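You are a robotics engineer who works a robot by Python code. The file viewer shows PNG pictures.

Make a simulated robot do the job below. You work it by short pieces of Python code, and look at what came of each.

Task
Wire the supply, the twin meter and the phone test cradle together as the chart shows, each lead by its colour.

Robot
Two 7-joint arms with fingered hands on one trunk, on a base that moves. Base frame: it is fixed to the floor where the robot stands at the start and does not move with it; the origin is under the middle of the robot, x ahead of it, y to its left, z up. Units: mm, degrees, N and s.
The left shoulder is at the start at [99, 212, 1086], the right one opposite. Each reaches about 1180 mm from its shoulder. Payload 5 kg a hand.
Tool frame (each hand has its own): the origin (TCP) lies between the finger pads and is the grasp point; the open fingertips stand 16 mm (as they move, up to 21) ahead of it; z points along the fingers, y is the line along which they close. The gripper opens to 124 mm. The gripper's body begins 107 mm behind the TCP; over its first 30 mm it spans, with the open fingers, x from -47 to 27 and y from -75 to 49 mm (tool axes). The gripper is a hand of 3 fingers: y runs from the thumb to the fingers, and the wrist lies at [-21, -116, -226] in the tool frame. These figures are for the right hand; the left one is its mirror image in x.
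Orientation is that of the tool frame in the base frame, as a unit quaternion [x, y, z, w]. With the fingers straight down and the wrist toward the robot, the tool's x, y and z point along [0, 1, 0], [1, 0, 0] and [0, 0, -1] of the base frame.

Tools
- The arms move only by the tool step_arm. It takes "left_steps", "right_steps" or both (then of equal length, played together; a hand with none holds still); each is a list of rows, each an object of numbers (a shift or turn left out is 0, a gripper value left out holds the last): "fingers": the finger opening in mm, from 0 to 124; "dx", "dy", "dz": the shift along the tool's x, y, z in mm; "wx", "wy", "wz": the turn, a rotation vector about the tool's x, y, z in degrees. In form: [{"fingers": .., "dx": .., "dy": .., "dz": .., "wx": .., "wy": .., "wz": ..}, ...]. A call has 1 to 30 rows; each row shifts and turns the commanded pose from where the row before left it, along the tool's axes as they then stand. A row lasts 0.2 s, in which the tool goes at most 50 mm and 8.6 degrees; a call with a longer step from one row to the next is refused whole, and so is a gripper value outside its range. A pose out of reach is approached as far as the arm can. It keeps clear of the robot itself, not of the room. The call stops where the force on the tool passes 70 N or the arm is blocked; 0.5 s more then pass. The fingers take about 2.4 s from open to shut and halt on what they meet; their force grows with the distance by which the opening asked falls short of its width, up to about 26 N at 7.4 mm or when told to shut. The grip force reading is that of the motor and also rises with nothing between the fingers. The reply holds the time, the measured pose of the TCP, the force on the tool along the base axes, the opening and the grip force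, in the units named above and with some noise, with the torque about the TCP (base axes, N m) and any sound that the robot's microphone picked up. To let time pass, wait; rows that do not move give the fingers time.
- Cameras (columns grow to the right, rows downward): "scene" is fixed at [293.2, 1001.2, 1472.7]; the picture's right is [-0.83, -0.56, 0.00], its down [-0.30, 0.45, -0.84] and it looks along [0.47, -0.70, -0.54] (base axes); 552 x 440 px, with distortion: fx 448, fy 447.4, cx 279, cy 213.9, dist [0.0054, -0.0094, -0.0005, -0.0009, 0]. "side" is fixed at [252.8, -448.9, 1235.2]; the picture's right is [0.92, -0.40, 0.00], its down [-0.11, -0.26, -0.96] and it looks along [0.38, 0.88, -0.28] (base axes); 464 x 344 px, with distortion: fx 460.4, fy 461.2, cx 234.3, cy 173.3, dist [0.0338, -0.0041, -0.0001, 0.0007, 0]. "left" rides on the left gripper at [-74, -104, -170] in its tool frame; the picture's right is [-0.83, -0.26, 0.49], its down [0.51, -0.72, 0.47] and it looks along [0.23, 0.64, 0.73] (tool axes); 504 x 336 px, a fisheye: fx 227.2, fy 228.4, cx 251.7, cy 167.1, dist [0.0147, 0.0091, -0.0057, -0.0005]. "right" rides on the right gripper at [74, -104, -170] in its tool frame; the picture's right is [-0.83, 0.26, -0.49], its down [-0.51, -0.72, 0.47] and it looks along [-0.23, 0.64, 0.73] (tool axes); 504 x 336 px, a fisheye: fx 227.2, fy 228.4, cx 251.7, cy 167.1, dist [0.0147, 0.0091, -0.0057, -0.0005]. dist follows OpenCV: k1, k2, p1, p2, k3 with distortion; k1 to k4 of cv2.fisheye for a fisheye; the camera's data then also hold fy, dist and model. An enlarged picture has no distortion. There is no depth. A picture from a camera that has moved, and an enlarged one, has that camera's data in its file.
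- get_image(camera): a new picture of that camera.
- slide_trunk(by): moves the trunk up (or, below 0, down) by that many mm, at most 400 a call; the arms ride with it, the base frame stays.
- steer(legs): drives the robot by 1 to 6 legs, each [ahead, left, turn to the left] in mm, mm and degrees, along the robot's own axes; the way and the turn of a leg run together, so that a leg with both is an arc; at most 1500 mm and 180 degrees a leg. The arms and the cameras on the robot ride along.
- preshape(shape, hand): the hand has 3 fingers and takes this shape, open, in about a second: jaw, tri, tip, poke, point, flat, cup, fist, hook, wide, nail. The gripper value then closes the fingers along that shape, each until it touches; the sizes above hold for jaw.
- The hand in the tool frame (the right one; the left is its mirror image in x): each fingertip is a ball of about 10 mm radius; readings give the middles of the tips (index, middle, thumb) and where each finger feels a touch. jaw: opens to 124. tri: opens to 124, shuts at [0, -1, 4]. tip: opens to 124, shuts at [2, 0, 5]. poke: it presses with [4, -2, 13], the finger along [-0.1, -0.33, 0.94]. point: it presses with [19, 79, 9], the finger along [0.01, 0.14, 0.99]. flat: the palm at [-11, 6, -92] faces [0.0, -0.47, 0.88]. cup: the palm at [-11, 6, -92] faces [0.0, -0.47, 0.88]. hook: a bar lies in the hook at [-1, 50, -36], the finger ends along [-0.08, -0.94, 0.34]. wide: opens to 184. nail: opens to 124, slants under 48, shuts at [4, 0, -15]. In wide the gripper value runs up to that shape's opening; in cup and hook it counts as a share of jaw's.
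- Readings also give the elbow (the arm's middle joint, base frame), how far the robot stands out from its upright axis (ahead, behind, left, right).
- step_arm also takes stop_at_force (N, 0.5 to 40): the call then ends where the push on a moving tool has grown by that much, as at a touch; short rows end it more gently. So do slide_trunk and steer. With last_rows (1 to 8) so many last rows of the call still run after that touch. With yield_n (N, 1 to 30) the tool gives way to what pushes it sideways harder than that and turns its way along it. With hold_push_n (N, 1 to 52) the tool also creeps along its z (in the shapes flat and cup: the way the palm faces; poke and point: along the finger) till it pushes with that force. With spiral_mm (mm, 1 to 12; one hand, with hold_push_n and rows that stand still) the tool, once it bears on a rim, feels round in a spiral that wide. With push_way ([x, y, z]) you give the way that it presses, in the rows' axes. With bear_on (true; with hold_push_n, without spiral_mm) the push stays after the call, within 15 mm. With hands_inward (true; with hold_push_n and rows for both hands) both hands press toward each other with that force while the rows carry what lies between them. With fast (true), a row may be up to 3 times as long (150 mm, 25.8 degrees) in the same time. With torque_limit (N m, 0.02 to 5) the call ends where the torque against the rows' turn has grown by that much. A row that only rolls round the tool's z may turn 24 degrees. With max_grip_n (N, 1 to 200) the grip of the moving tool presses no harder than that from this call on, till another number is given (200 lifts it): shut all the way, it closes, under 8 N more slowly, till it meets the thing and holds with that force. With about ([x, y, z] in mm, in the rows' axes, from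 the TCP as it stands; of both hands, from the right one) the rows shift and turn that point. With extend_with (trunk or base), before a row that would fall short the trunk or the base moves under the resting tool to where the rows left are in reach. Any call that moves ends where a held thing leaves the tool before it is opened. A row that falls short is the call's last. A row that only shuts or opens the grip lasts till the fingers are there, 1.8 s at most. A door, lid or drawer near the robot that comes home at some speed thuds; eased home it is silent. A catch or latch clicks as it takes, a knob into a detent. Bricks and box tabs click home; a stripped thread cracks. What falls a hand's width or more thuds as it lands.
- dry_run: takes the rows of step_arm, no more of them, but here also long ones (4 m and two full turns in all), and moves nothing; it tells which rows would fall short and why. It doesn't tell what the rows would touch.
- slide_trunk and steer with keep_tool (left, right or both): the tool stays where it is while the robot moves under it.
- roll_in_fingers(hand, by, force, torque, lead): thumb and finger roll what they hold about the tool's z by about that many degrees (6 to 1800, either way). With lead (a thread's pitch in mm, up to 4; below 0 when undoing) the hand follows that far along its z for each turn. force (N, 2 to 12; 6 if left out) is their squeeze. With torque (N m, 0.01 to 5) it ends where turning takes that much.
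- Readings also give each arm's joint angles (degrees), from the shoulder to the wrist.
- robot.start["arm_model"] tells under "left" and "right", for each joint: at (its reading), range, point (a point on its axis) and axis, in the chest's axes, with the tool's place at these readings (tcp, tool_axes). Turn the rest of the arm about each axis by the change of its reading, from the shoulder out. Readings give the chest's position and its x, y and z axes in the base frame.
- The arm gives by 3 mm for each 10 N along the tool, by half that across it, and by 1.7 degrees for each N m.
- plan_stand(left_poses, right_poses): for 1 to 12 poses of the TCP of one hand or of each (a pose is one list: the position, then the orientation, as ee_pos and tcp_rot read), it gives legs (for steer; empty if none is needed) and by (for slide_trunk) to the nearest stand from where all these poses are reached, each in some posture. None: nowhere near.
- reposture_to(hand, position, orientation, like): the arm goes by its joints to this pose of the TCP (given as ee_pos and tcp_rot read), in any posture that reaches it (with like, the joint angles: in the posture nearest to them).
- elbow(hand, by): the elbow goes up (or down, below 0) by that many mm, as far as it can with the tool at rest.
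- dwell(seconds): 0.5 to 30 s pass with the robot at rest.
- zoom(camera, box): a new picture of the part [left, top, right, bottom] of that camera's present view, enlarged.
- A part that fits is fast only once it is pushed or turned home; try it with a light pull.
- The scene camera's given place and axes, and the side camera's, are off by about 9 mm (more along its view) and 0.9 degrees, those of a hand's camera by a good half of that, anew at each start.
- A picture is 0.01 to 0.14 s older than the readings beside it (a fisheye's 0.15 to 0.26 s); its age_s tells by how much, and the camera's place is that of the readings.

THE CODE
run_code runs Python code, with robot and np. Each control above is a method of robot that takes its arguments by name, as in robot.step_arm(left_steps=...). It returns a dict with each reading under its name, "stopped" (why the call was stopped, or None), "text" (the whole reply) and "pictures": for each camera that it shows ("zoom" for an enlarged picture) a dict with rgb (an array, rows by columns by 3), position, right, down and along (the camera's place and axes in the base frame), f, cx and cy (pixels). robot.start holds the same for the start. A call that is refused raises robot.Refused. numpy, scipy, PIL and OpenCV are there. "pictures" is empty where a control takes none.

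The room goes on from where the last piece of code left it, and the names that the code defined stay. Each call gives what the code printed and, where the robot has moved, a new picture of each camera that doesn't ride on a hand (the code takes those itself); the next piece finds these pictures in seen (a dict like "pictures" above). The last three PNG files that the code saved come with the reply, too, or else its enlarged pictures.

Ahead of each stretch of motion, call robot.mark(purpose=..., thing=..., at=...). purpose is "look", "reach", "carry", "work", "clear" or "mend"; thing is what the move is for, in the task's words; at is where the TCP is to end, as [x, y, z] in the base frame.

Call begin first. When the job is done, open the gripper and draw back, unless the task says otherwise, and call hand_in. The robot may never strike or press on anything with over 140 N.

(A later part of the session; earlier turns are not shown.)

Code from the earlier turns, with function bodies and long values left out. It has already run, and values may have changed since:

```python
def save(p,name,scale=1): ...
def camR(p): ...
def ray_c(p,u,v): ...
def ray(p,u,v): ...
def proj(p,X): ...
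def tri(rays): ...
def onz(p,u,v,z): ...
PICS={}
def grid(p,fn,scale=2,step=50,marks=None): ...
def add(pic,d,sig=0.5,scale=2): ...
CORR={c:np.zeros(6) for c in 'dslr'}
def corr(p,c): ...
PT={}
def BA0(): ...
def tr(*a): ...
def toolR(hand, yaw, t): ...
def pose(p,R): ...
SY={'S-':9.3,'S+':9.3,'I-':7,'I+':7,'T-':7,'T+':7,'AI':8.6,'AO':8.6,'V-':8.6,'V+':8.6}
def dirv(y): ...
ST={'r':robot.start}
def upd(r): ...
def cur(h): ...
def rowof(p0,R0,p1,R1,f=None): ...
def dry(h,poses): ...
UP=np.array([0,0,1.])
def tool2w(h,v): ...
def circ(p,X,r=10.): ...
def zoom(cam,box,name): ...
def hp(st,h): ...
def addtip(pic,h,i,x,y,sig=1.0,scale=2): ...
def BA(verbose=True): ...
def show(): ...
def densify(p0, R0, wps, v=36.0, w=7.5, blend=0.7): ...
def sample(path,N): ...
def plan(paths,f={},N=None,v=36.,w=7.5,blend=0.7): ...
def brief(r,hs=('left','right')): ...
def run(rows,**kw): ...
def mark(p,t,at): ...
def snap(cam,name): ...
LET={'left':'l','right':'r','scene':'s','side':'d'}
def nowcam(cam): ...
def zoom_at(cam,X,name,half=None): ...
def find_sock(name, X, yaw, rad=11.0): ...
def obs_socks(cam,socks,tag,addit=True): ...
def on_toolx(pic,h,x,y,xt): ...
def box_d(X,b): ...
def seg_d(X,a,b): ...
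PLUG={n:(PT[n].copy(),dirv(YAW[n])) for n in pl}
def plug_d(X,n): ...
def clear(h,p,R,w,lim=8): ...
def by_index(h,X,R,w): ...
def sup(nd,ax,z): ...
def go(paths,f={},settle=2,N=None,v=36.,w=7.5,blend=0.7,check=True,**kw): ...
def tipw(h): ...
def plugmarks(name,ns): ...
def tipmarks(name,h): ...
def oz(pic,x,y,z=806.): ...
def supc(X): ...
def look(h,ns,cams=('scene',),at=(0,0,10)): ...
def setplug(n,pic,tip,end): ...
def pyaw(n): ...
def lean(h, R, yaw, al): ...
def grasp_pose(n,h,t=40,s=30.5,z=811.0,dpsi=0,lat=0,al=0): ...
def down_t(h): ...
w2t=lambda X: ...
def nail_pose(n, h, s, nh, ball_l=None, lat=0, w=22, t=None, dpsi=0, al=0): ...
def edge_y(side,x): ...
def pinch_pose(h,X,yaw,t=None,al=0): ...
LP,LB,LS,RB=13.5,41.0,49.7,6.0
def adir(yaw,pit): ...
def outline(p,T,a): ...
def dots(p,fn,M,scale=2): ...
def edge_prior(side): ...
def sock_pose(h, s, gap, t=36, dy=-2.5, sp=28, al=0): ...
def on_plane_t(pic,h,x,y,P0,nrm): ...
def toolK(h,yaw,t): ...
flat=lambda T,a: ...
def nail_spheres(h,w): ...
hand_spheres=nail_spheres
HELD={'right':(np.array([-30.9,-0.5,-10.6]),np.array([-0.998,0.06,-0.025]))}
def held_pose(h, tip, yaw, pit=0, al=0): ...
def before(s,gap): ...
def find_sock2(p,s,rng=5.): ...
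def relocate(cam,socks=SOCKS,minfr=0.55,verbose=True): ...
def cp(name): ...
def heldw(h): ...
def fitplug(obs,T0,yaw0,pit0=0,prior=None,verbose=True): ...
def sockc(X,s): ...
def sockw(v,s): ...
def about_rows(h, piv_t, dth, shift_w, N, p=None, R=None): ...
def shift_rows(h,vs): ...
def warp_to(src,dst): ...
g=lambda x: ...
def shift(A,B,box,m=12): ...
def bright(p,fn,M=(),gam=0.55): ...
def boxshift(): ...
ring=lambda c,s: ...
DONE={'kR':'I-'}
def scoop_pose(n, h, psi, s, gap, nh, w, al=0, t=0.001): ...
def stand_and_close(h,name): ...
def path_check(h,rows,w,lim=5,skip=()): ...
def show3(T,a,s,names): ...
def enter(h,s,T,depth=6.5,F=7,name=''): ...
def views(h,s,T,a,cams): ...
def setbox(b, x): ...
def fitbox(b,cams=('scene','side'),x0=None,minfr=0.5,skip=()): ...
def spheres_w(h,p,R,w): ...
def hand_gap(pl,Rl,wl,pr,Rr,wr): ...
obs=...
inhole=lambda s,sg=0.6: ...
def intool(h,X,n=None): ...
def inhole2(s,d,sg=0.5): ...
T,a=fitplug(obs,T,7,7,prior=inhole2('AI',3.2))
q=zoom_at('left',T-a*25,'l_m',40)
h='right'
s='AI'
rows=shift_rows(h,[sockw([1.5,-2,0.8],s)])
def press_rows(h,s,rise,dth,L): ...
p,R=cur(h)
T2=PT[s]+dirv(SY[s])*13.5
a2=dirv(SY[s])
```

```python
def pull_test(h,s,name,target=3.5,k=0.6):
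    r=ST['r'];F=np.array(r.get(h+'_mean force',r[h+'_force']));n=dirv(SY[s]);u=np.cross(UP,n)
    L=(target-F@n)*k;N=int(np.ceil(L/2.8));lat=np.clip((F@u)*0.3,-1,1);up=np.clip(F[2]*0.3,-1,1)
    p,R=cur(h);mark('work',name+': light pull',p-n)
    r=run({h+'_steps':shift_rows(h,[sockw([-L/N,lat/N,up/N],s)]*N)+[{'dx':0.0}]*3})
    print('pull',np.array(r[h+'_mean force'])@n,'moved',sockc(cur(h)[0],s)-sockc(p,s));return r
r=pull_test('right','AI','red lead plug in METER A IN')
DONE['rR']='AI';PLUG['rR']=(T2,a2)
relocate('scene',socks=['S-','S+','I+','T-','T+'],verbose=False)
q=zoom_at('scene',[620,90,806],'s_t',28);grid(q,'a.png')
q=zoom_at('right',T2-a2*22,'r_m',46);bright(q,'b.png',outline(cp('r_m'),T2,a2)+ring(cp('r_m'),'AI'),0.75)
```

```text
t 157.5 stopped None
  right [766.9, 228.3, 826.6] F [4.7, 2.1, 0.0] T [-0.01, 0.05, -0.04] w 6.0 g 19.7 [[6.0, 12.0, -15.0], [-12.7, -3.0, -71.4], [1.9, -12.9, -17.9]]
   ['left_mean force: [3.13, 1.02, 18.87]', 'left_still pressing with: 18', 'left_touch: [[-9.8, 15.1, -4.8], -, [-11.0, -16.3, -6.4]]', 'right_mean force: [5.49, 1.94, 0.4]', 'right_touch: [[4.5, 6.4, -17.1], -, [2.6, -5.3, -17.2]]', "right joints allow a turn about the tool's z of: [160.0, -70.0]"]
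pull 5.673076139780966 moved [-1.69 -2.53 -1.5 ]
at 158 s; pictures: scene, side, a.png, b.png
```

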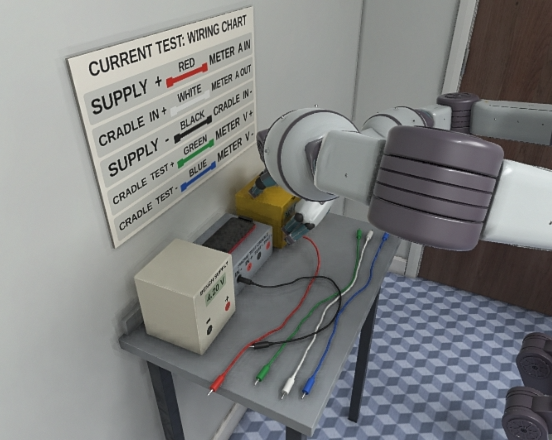

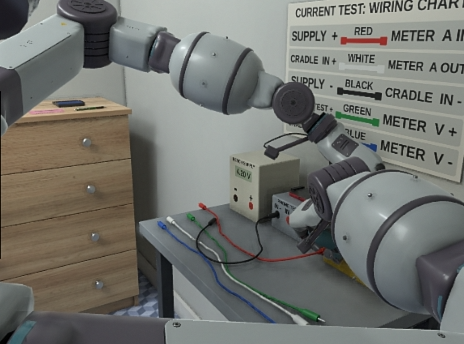

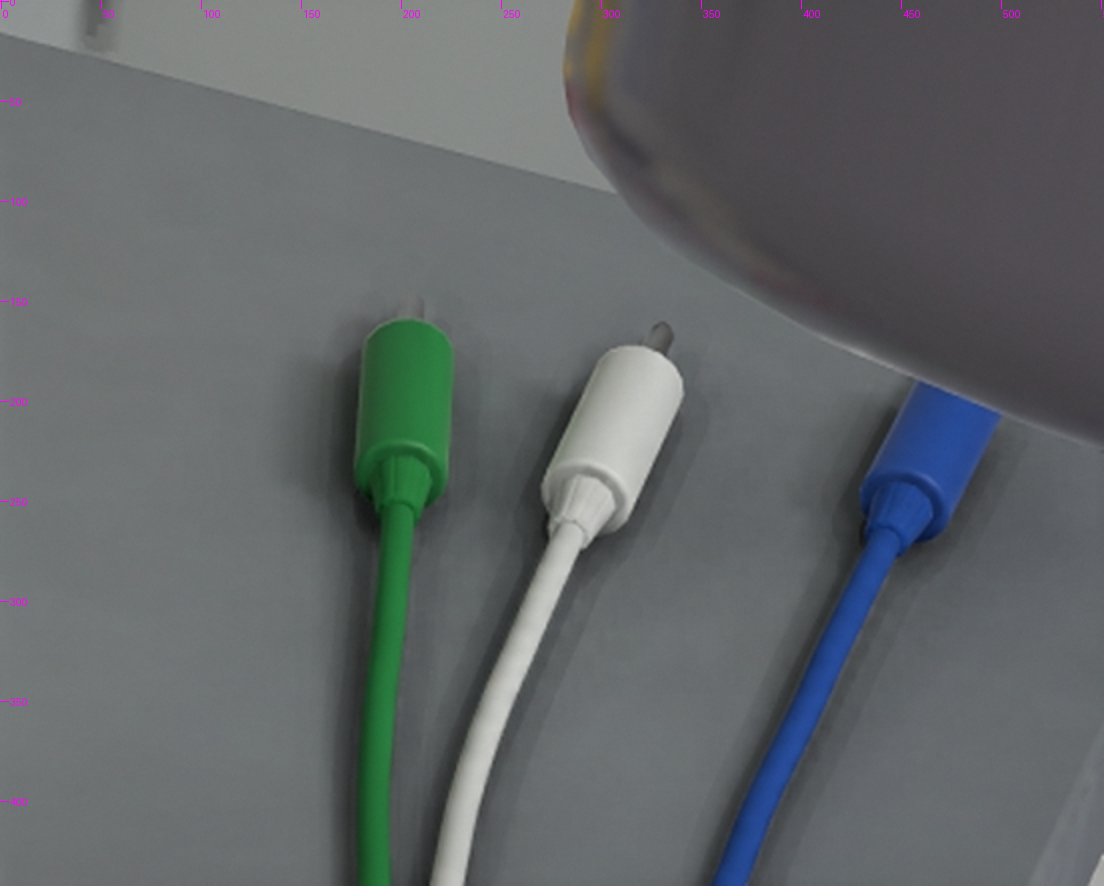

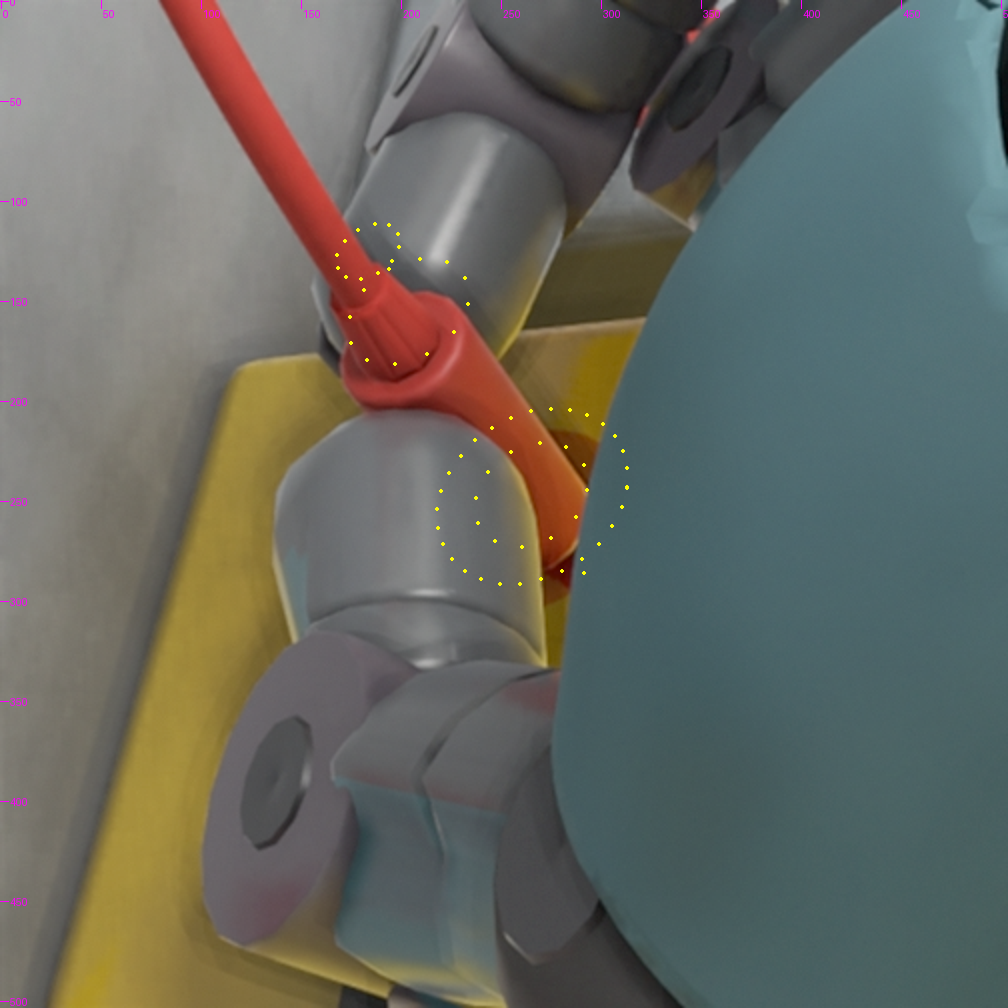

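```python
def pull_test(h,s,name,target=3.5,k=0.53):
    r=ST['r'];F=np.array(r.get(h+'_mean force',r[h+'_force']));n=dirv(SY[s])
    L=(target-F@n)*k;N=int(np.ceil(L/2.8))
    p,R=cur(h);mark('work',name+': light pull',p-n)
    r=run({h+'_steps':shift_rows(h,[sockw([-L/N,0,0],s)]*N)+[{'dx':0.0}]*3})
    print('pull',np.array(r[h+'_mean force'])@n,'moved',sockc(cur(h)[0],s)-sockc(p,s));return r
setplug('gR','s_t',(411,295),(397,510));setplug('wR','s_t',(666,323),(568,532));print(oz('s_t',885,540),PLUG['bR'][0]-PLUG['bR'][1]*49.7)
h='right'
def thumb_pose(h,B,yaw,w=22,t=1e-3):
    R=toolR(h,yaw,t);return np.array(B,float)-R@hand_spheres(h,w)['tb'][0],R
A0=thumb_pose(h,[628.3,82,817.8],-40);print(clear(h,*A0,22,5))
A1=thumb_pose(h,[642,91,815.5],-52);print(clear(h,*A1,22,5))
A2=thumb_pose(h,[655,101,815],-64);print(clear(h,*A2,22,5))
p0,R0=cur(h)
wps=[(p0+sockw([-8,0,22],'AI'),R0,12),(p0+sockw([-45,-35,35],'AI'),toolR(h,-3,24),30),(A0[0]+[8,8,28],A0[1]),(A0[0]+[0,0,8],A0[1],14)]
rows=plan({h:wps});print(len(rows['right_steps']),robot.dry_run(**rows)['text']);path_check(h,rows,18,4)
```

```text
gR [649.88  68.89 806.  ] len 49.0 yaw -66.9
wR [619.04  55.94 806.  ] len 50.9 yaw -80.2
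[575.97  85.04 806.  ] [575.31  85.63 805.98]
[(-0.7, 'tmid', 'wR'), (1.0, 'tb', 'wR'), (1.4, 'tnail', 'gR'), (1.8, 'tb', 'gR'), (4.2, 'tip', 'wR'), (4.8, 'inail', 'table'), (4.8, 'tnail', 'table')]
[(-7.4, 'tb', 'gR'), (-1.7, 'tnail', 'gR'), (0.4, 'tmid', 'gR'), (0.6, 'tip', 'wR'), (2.5, 'inail', 'table'), (2.5, 'tnail', 'table'), (4.2, 'ib', 'table'), (4.5, 'tb', 'table')]
[(-3.3, 'tmid', 'gR'), (1.0, 'tip', 'gR'), (2.0, 'inail', 'table'), (2.0, 'tnail', 'table'), (2.5, 'tb', 'gR'), (3.7, 'ib', 'table'), (4.0, 'tb', 'table')]
13 every row is in reach
right fingertips at the last pose, as now bent (base frame): [[645.0, 110.0, 825.0], [650.0, 86.0, 881.0], [632.0, 88.0, 828.0]]
  row 0 [765. 228. 831.] [(0.9, 'ib', 'rR'), (3.7, 'tb', 'rR')]
  row 12 [644.  96. 810.] [(3.8, 'tnail', 'gR')]
at 158 s; pictures: scene, side
```

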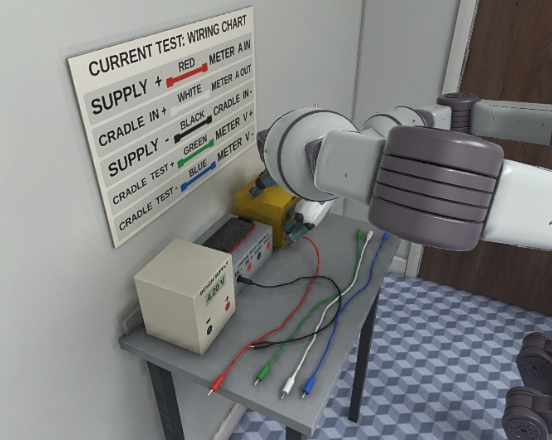

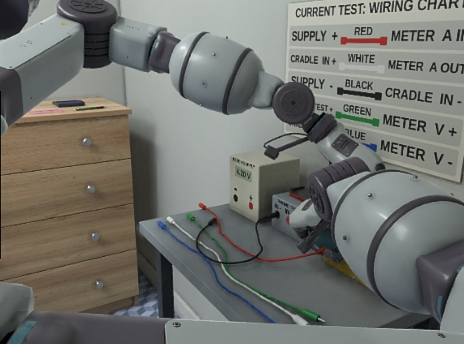

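```python
mark('clear','red lead plug in METER A IN',p0+[-8,0,22])
r=run({'right_steps':[{'fingers':16.0},{'dx':0.0}]})
mark('reach','white lead right plug: ease the green one aside',A0[0]+[0,0,6])
wps[-1]=(A0[0]+[0,0,6],A0[1],14)
r=go({h:wps},f={h:{4:22}},settle=3)
relocate('right',socks=['T-','T+','AO','V-','V+','I+'])
look(h,['gR','wR','bR'],at=(0,-15,0))
q=zoom('scene',[195,200,425,415],'s_all');grid(q,'c.png')
```

```text
t 159.9 stopped None
  right [767.1, 228.6, 827.1] F [-0.3, -0.1, -0.2] T [0.0, -0.02, 0.02] w 14.9 g 0.1 [[4.3, 17.9, -14.1], [-12.4, -3.7, -57.9], [1.4, -19.1, -15.9]]
   ['left_mean force: [3.06, 1.07, 18.66]', 'left_still pressing with: 18', 'left_touch: [[-8.8, 16.2, -5.3], -, [-10.9, -15.1, -5.9]]', 'right_mean force: [0.33, -0.1, -0.16]', "right joints allow a turn about the tool's z of: [160.0, -60.0]"]
t 163.2 stopped None
  right [642.1, 96.2, 805.6] F [0.0, -0.4, -0.9] T [0.04, -0.03, -0.01] w 19.4 g 0.1 [[5.8, 20.5, -13.5], [-12.2, -4.2, -57.1], [3.0, -21.9, -15.7]]
   ['left_mean force: [3.59, 2.11, 17.86]', 'left_still pressing with: 18', 'left_touch: [[-9.5, 16.2, -5.1], -, -]', 'right_mean force: [0.35, 0.12, -0.06]', "right joints allow a turn about the tool's z of: [130.0, -200.0]"]
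right [('T-', [-0.7, -1.1], np.float64(0.99)), ('T+', [-0.8, -0.9], np.float64(1.0)), ('I+', [-0.4, -1.1], np.float64(1.0))] -> [-0.14 -0.98  0.37  0.07  0.05  0.04] res 0.4
at 163 s; pictures: scene, side, a.png, b.png, c.png
```

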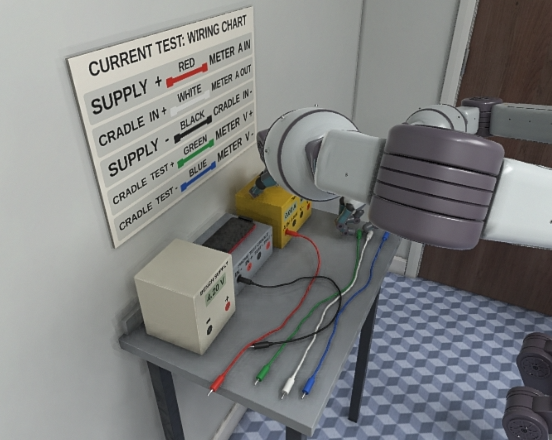

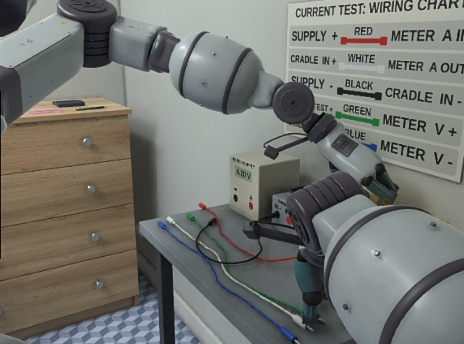

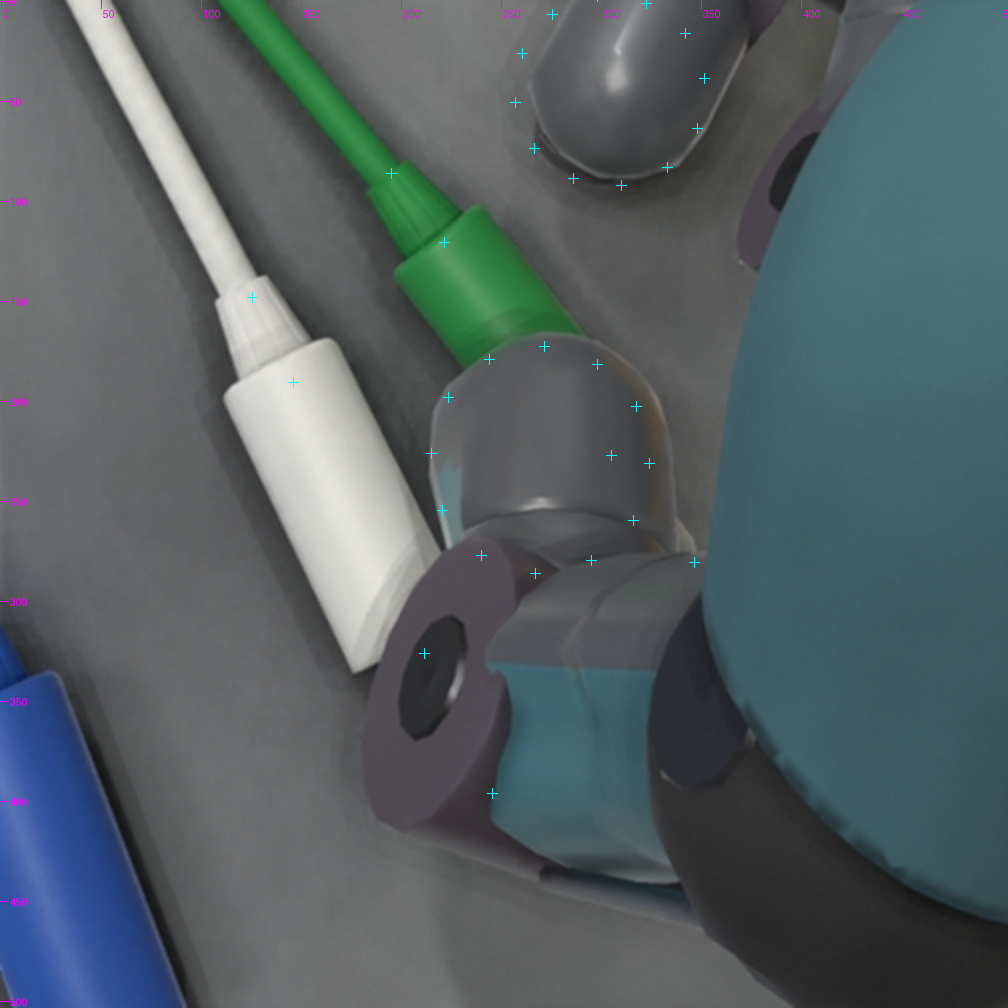

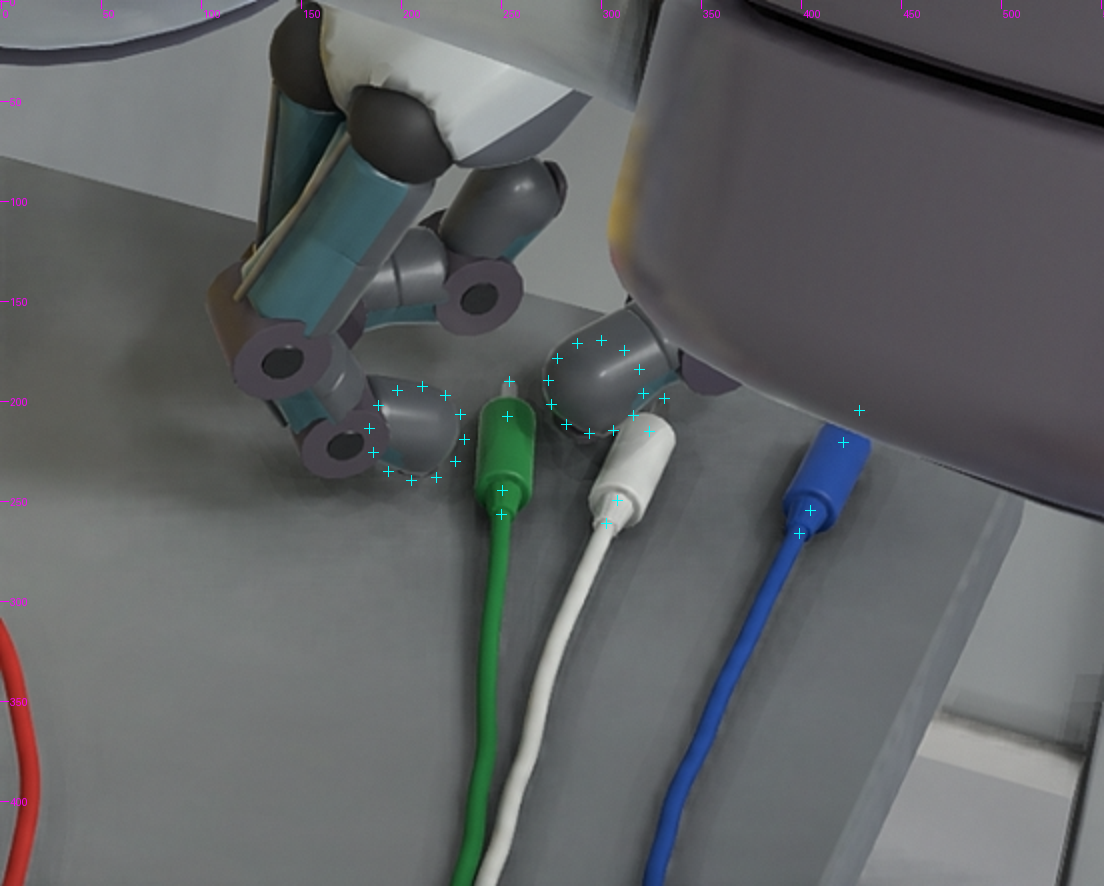

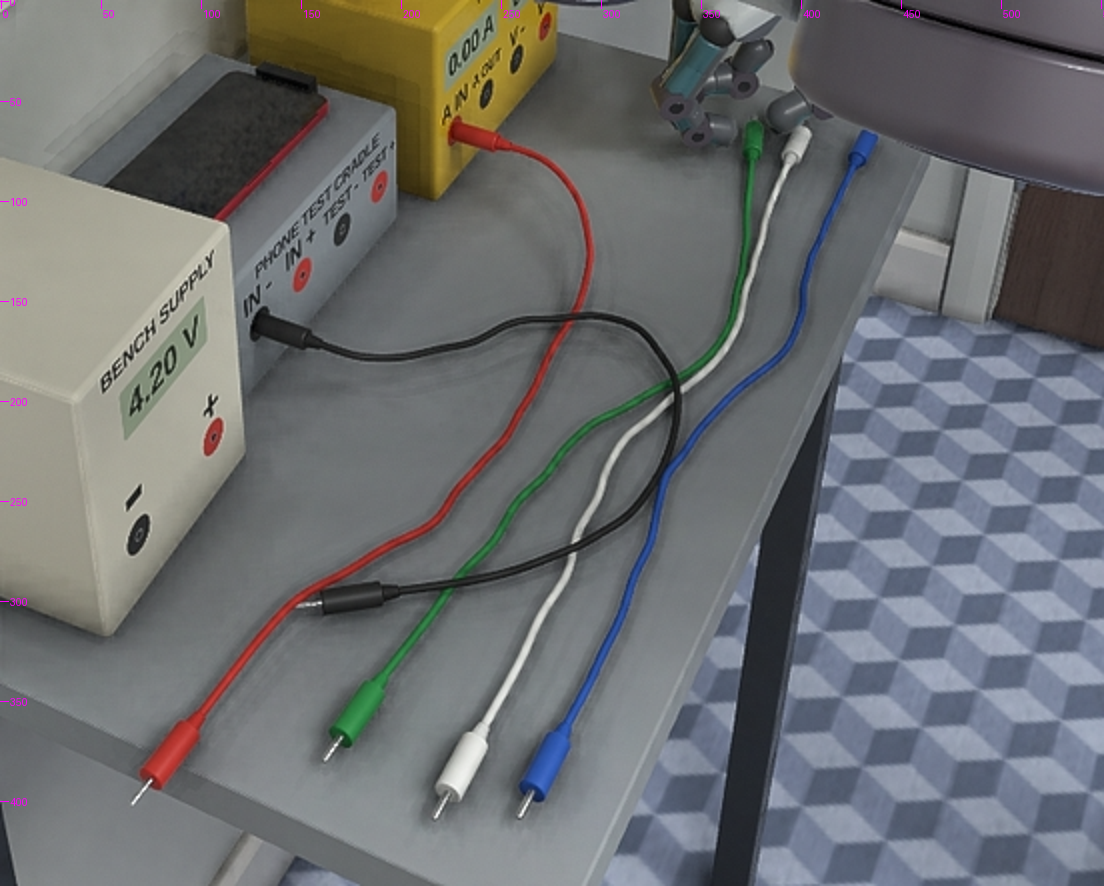

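```python
h='right'
ph,Rh=nail_pose('wR',h,35,11,w=22,dpsi=-6)
A2b=thumb_pose(h,[652,100,829],-68)
wps=[(A0[0]+[-0.5,0,0.3],A0[1],8),(*A1,9),(*A2,9),(*A2b,14),(ph+[4,0,3],Rh,22),(ph,Rh,10)]
mark('reach','white lead right plug: ease the green one aside',ph)
r=go({h:wps},blend=0.4,settle=3,stop_at_force=7)
relocate('right',socks=['T-','T+','AO','V-','V+','I+'])
look(h,['gR','wR','bR'],at=(0,0,0))
```

```text
t 168.3 stopped None
  right [613.3, 86.4, 810.7] F [-0.4, 0.4, -1.3] T [-0.03, -0.02, -0.03] w 19.1 g 0.1 [[5.8, 20.5, -13.5], [-12.2, -4.2, -57.1], [3.0, -21.9, -15.7]]
   ['left_mean force: [3.22, 1.37, 18.8]', 'left_still pressing with: 18', 'left_touch: [[-9.1, 16.1, -4.8], -, -]', 'right_mean force: [-0.1, 0.13, 0.05]', "right joints allow a turn about the tool's z of: [80.0, -260.0]"]
right [('T-', [-0.9, -0.5], np.float64(1.0)), ('T+', [-0.7, -0.4], np.float64(1.0)), ('AO', [-0.6, -0.2], np.float64(1.0)), ('V-', [-0.6, -0.2], np.float64(1.0)), ('V+', [-0.4, -0.0], np.float64(1.0))] -> [-0.07  0.09 -0.5   0.06 -0.09  0.05] res 0.4
at 168 s; pictures: scene, side, a.png, b.png
```

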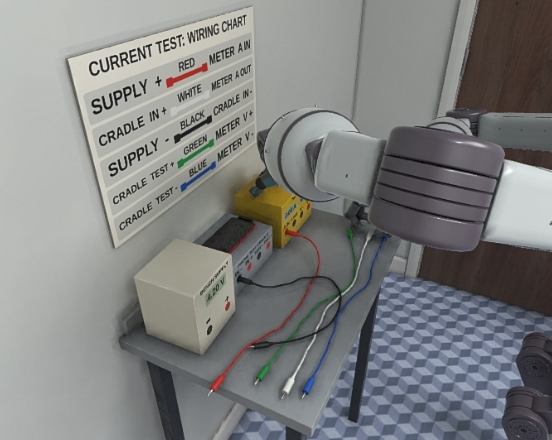

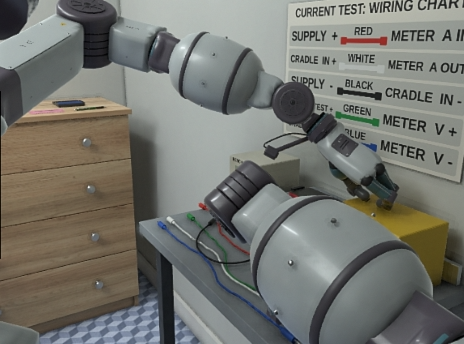

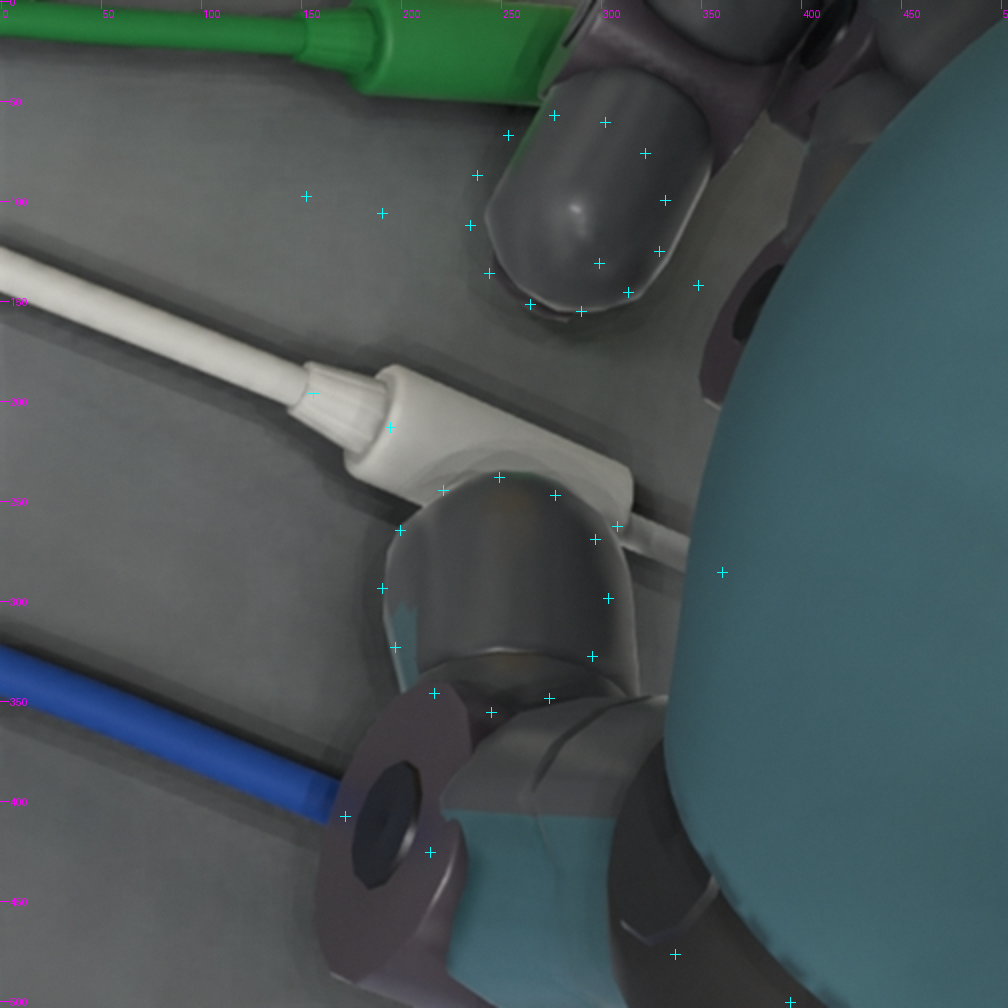

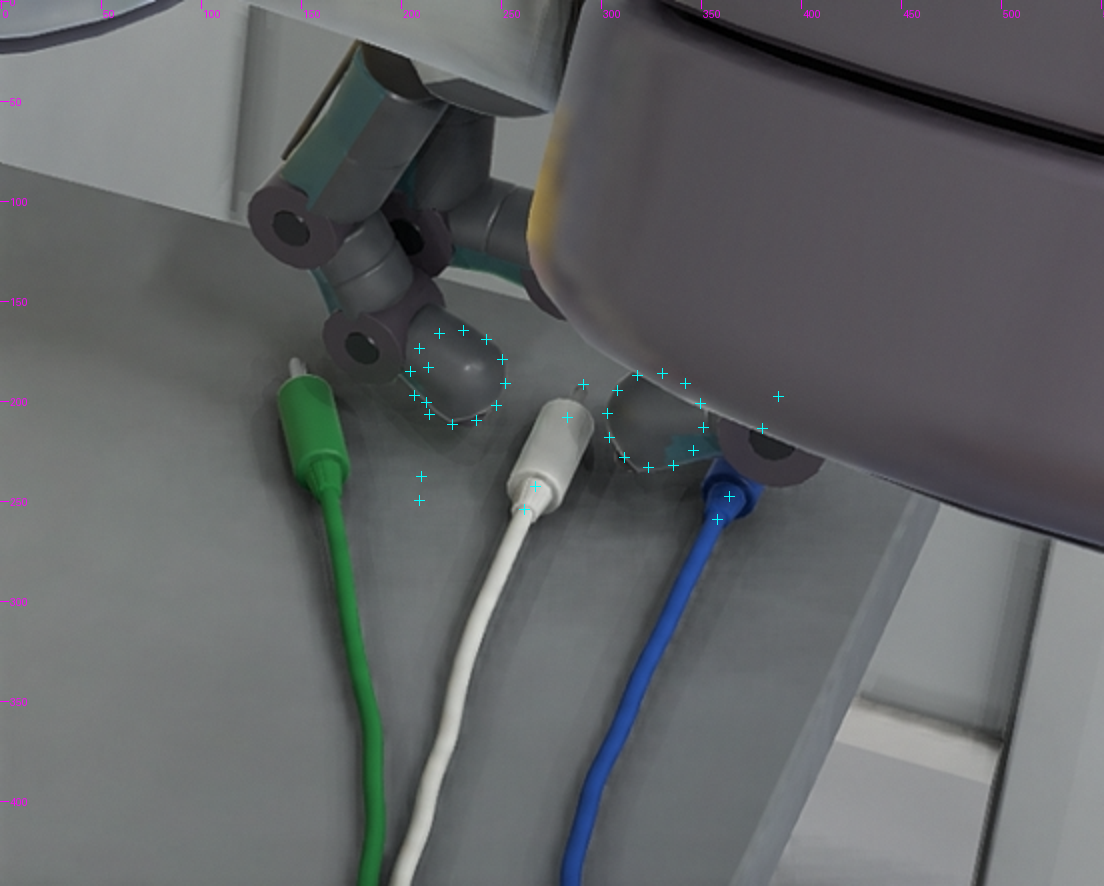

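```python
setplug('gR','s_t',(296,359),(328,490))
obs=[('r_t',LS,298,388),('r_t','b',346,470),('r_t','b',393,365),('r_t','f',632,480),('r_t','e',520,416),('r_t','e',400,496),('r_t','p',670,531),('r_t','p',660,559),('s_t',0,585,386,.5),('s_t',LS,525,513,.5)]
T,a=fitplug(obs,PLUG['wR'][0],-80,0,prior=flat);PLUG['wR']=(T,a)
print(intool(h,T-a*35,'r_t'),cur(h)[1].T@(T-a*35-cur(h)[0]))
for dpsi in (0,-6,-12):
    pg,Rg=nail_pose('wR',h,35.5,-2.5,w=20,dpsi=dpsi);print(dpsi,[c for c in clear(h,pg,Rg,20,5) if c[2]!='table'])
```

```text
gR [675.38  82.11 806.  ] len 48.5 yaw -55.7
tip [618.96  57.71 806.02] yaw -80.1 pitch 0.4 sd [0.26 0.23 0.26 0.46 0.46]
  res r/49.7:[0.3, -0.4] r/b:[1.4] r/b:[1.3] r/f:[1.3] r/e:[2.1] r/e:[1.1] r/p:[-1.4] r/p:[-1.6] s/0:[-1.8, 1.3] s/49.7:[-1.1, 0.5]
[5.24 0.37 5.1 ] [5.79 0.06 4.92]
0 [(-3.3, 'tmid', 'bR'), (-0.4, 'tip', 'bR'), (-0.1, 'dip', 'gR'), (3.8, 'tb', 'wR'), (4.0, 'ib', 'wR'), (4.8, 'tb', 'bR')]
-6 [(-3.0, 'tmid', 'bR'), (0.8, 'tip', 'bR'), (1.0, 'dip', 'gR'), (3.8, 'tb', 'wR'), (3.9, 'ib', 'wR')]
-12 [(-1.4, 'tmid', 'bR'), (2.4, 'tip', 'bR'), (2.6, 'dip', 'gR'), (3.6, 'tb', 'wR'), (3.7, 'ib', 'wR')]
at 168 s; pictures: none, as the robot has not moved
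```

```python
def grab(h,n,name,s=35.5,dpsi=0,lat=0,w=None,v=9):
    pg,Rg=nail_pose(n,h,s,-0.8,w=20,dpsi=dpsi,lat=lat)
    mark('reach',name,pg-[0,0,2])
    r=go({h:[(pg+[0,0,4],Rg,v),(pg,Rg,6)]},f={h:w} if w else {},settle=0,blend=0.3)
    r=run({h+'_steps':[{'dx':0.0}]*4},hold_push_n=3)
    print('  stand z',cur(h)[0][2])
    if cur(h)[0][2]>797.6: print('too high');return r
    r=run({h+'_steps':[{'fingers':0.0},{'dx':0.0}]},hold_push_n=3,max_grip_n=5)
    return r
r=grab(h,'wR','white lead right plug',35.5,-14)
look(h,['wR'],at=(0,0,-5))
```

```text
t 169.3 stopped None
  right [611.9, 88.6, 797.3] F [-0.1, -0.4, -0.1] T [-0.01, 0.04, -0.03] w 19.1 g 0.0 [[5.8, 20.5, -13.5], [-12.2, -4.2, -57.1], [3.0, -21.9, -15.7]]
   ['left_still pressing with: 18', 'left_touch: [[-8.6, 15.8, -4.3], -, -]', "right joints allow a turn about the tool's z of: [70.0, -260.0]"]
t 170.6 stopped None
  right [612.3, 89.1, 796.2] F [-0.5, 1.2, 2.6] T [0.0, 0.06, -0.01] w 22.3 g 0.0 [[5.4, 20.2, -15.4], [-12.2, -4.2, -57.1], [2.1, -21.9, -15.9]]
   ['left_mean force: [3.23, 1.53, 18.47]', 'left_still pressing with: 18', 'left_touch: [[-8.7, 15.3, -4.7], -, -]', 'right_mean force: [-0.08, 0.45, 1.89]', 'right_touch: [[10.4, 15.5, -5.5], -, [-5.6, -34.7, -12.2]]', "right joints allow a turn about the tool's z of: [70.0, -260.0]"]
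  stand z 796.2
t 172.1 stopped None
  right [612.4, 89.1, 796.1] F [0.5, -0.8, 1.4] T [0.02, 0.0, -0.06] w 5.8 g 5.1 [[6.3, 10.4, -14.4], [-12.6, -5.2, -63.1], [2.4, -15.9, -16.3]]
   ['left_mean force: [3.57, 1.41, 18.1]', 'left_still pressing with: 18', 'left_touch: [[-8.8, 15.7, -4.8], -, -]', 'right_mean force: [0.67, 0.05, 2.83]', 'right_touch: [[4.6, 3.4, -10.7], -, [3.4, -7.7, -12.9]]', "right joints allow a turn about the tool's z of: [70.0, -260.0]"]
at 172 s; pictures: scene, side, a.png, b.png
```

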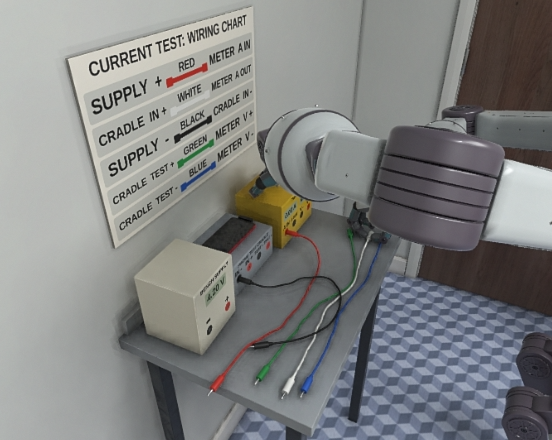

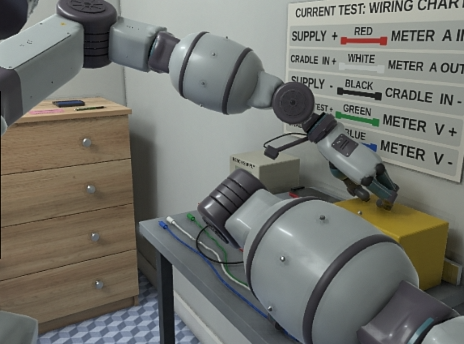

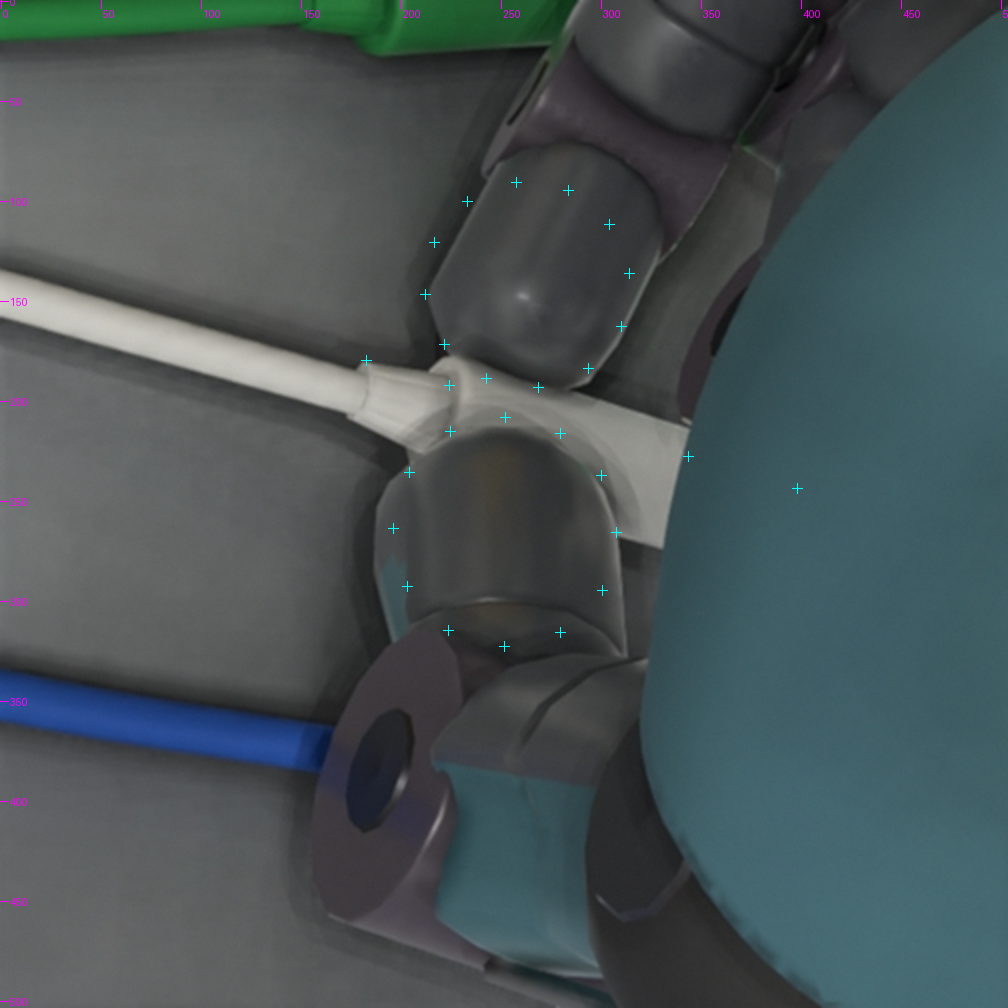

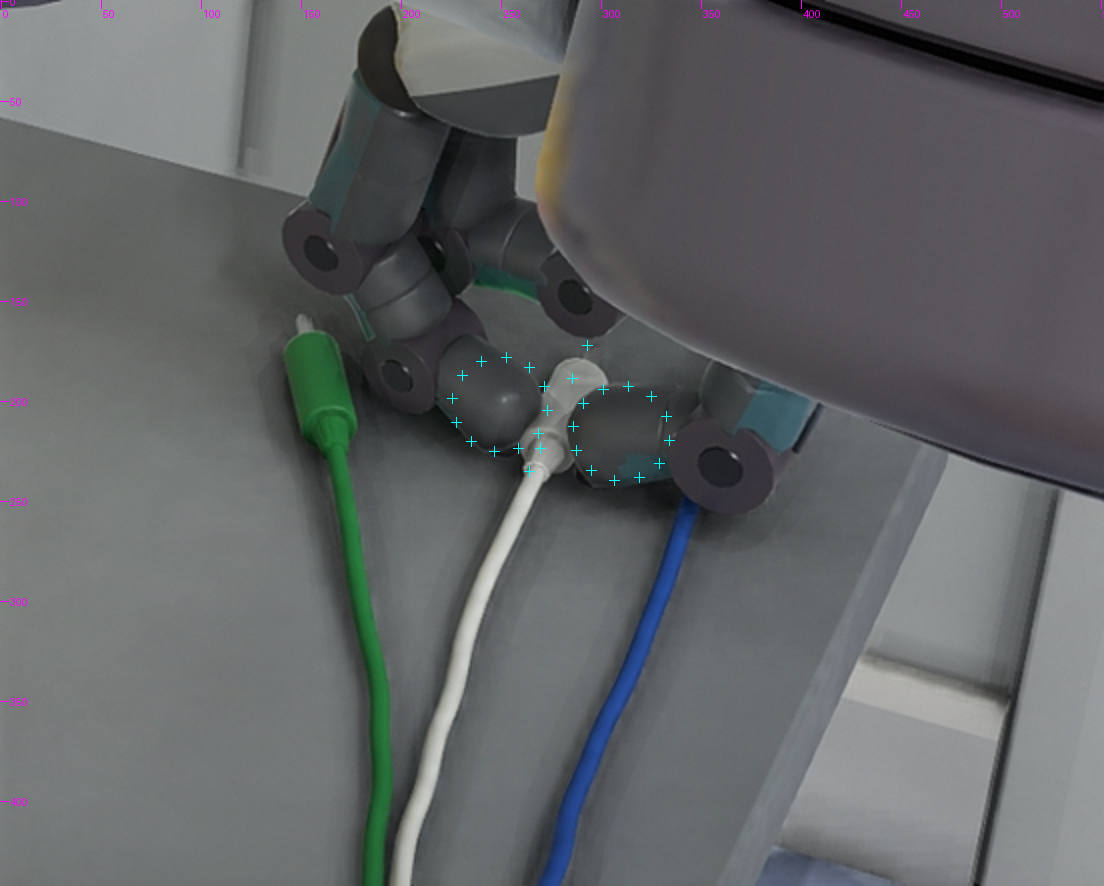

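```python
def lift(h,name,pe):
    mark('carry',name,pe)
    r=run({h+'_steps':shift_rows(h,[UP*6,UP*8,UP*8])})
    return r[h+'_gripper_width']>3 and not r['stopped']
h='right';s='AO';HELD[h]=(np.array([-30.5,2.5,-13]),np.array([-0.99,0.13,-0.03]))
pe,Re=held_pose(h,before(s,12),SY[s],6,18)
print(hand_gap(*cur('left'),22,pe,Re,5),[c for c in clear(h,pe+dirv(SY[s])*16,Re,5,5)])
if lift(h,'white lead right plug to METER A OUT',pe):
    pm,Rm=held_pose(h,before(s,62)+sockw([0,-52,0],s),-38,2,6)
    wps=[(pm,Rm,22),(pe-dirv(SY[s])*14+sockw([0,-3,0],s),Re,22),(pe,Re,12)]
    rows=plan({h:wps});path_check(h,rows,5,4,skip=('wR',))
    r=go({h:wps},f={h:0},settle=3,max_grip_n=12)
    T,a=heldw(h);print(sockc(T,s))
    fitbox('meter',skip=('AI',))
    views(h,s,T,a,('right','scene','side'))
```

```text
(np.float64(42.8), 'mcp', 'palm') [(-3.0, 'body', 'meter'), (-2.2, 'mpip', 'meter'), (-0.1, 'mmcp', 'meter'), (0.2, 'palm', 'meter'), (3.0, 'mdip', 'meter'), (4.1, 'palm2', 'meter')]
t 173.2 stopped None
  right [612.3, 88.3, 817.0] F [-0.3, -0.2, 1.0] T [-0.03, -0.01, 0.02] w 5.5 g 4.4 [[5.5, 10.4, -14.4], [-12.3, -3.6, -68.2], [3.5, -15.7, -16.7]]
   ['left_still pressing with: 18', 'left_touch: [[-9.1, 14.7, -5.5], -, -]', 'right_touch: [[3.4, 3.8, -12.4], -, [5.1, -6.9, -12.7]]', "right joints allow a turn about the tool's z of: [70.0, -260.0]"]
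t 177.0 stopped None
  right [737.0, 185.8, 824.7] F [0.1, -0.3, 0.3] T [-0.02, 0.02, 0.02] w 4.7 g 11.8 [[5.5, 10.4, -14.4], [-12.3, -2.9, -71.5], [3.4, -14.1, -17.5]]
   ['left_mean force: [2.91, 1.95, 18.43]', 'left_still pressing with: 18', 'left_touch: [[-9.1, 16.8, -4.9], -, -]', 'right_mean force: [0.32, 0.06, -0.03]', 'right_touch: [[4.6, 3.9, -12.2], -, [4.0, -5.5, -13.7]]', "right joints allow a turn about the tool's z of: [180.0, -70.0]"]
[-12.21  -1.11  -0.91]
meter [ 4.37  0.37 -2.27] [('scene', 'AO', np.float64(0.57)), ('side', 'V-', np.float64(0.65)), ('side', 'V+', np.float64(1.0))] res [ 0.4 -1.2 -0.2 -0.8 -0.1 -0.3]
right [('S+', [-2.3, -0.4], np.float64(0.57)), ('V+', [-1.0, -0.3], np.float64(1.0))] -> [ 0.1  -0.57  0.47  0.08 -0.   -0.03] res 0.1
at 177 s; pictures: scene, side, a.png, b.png, c.png
```

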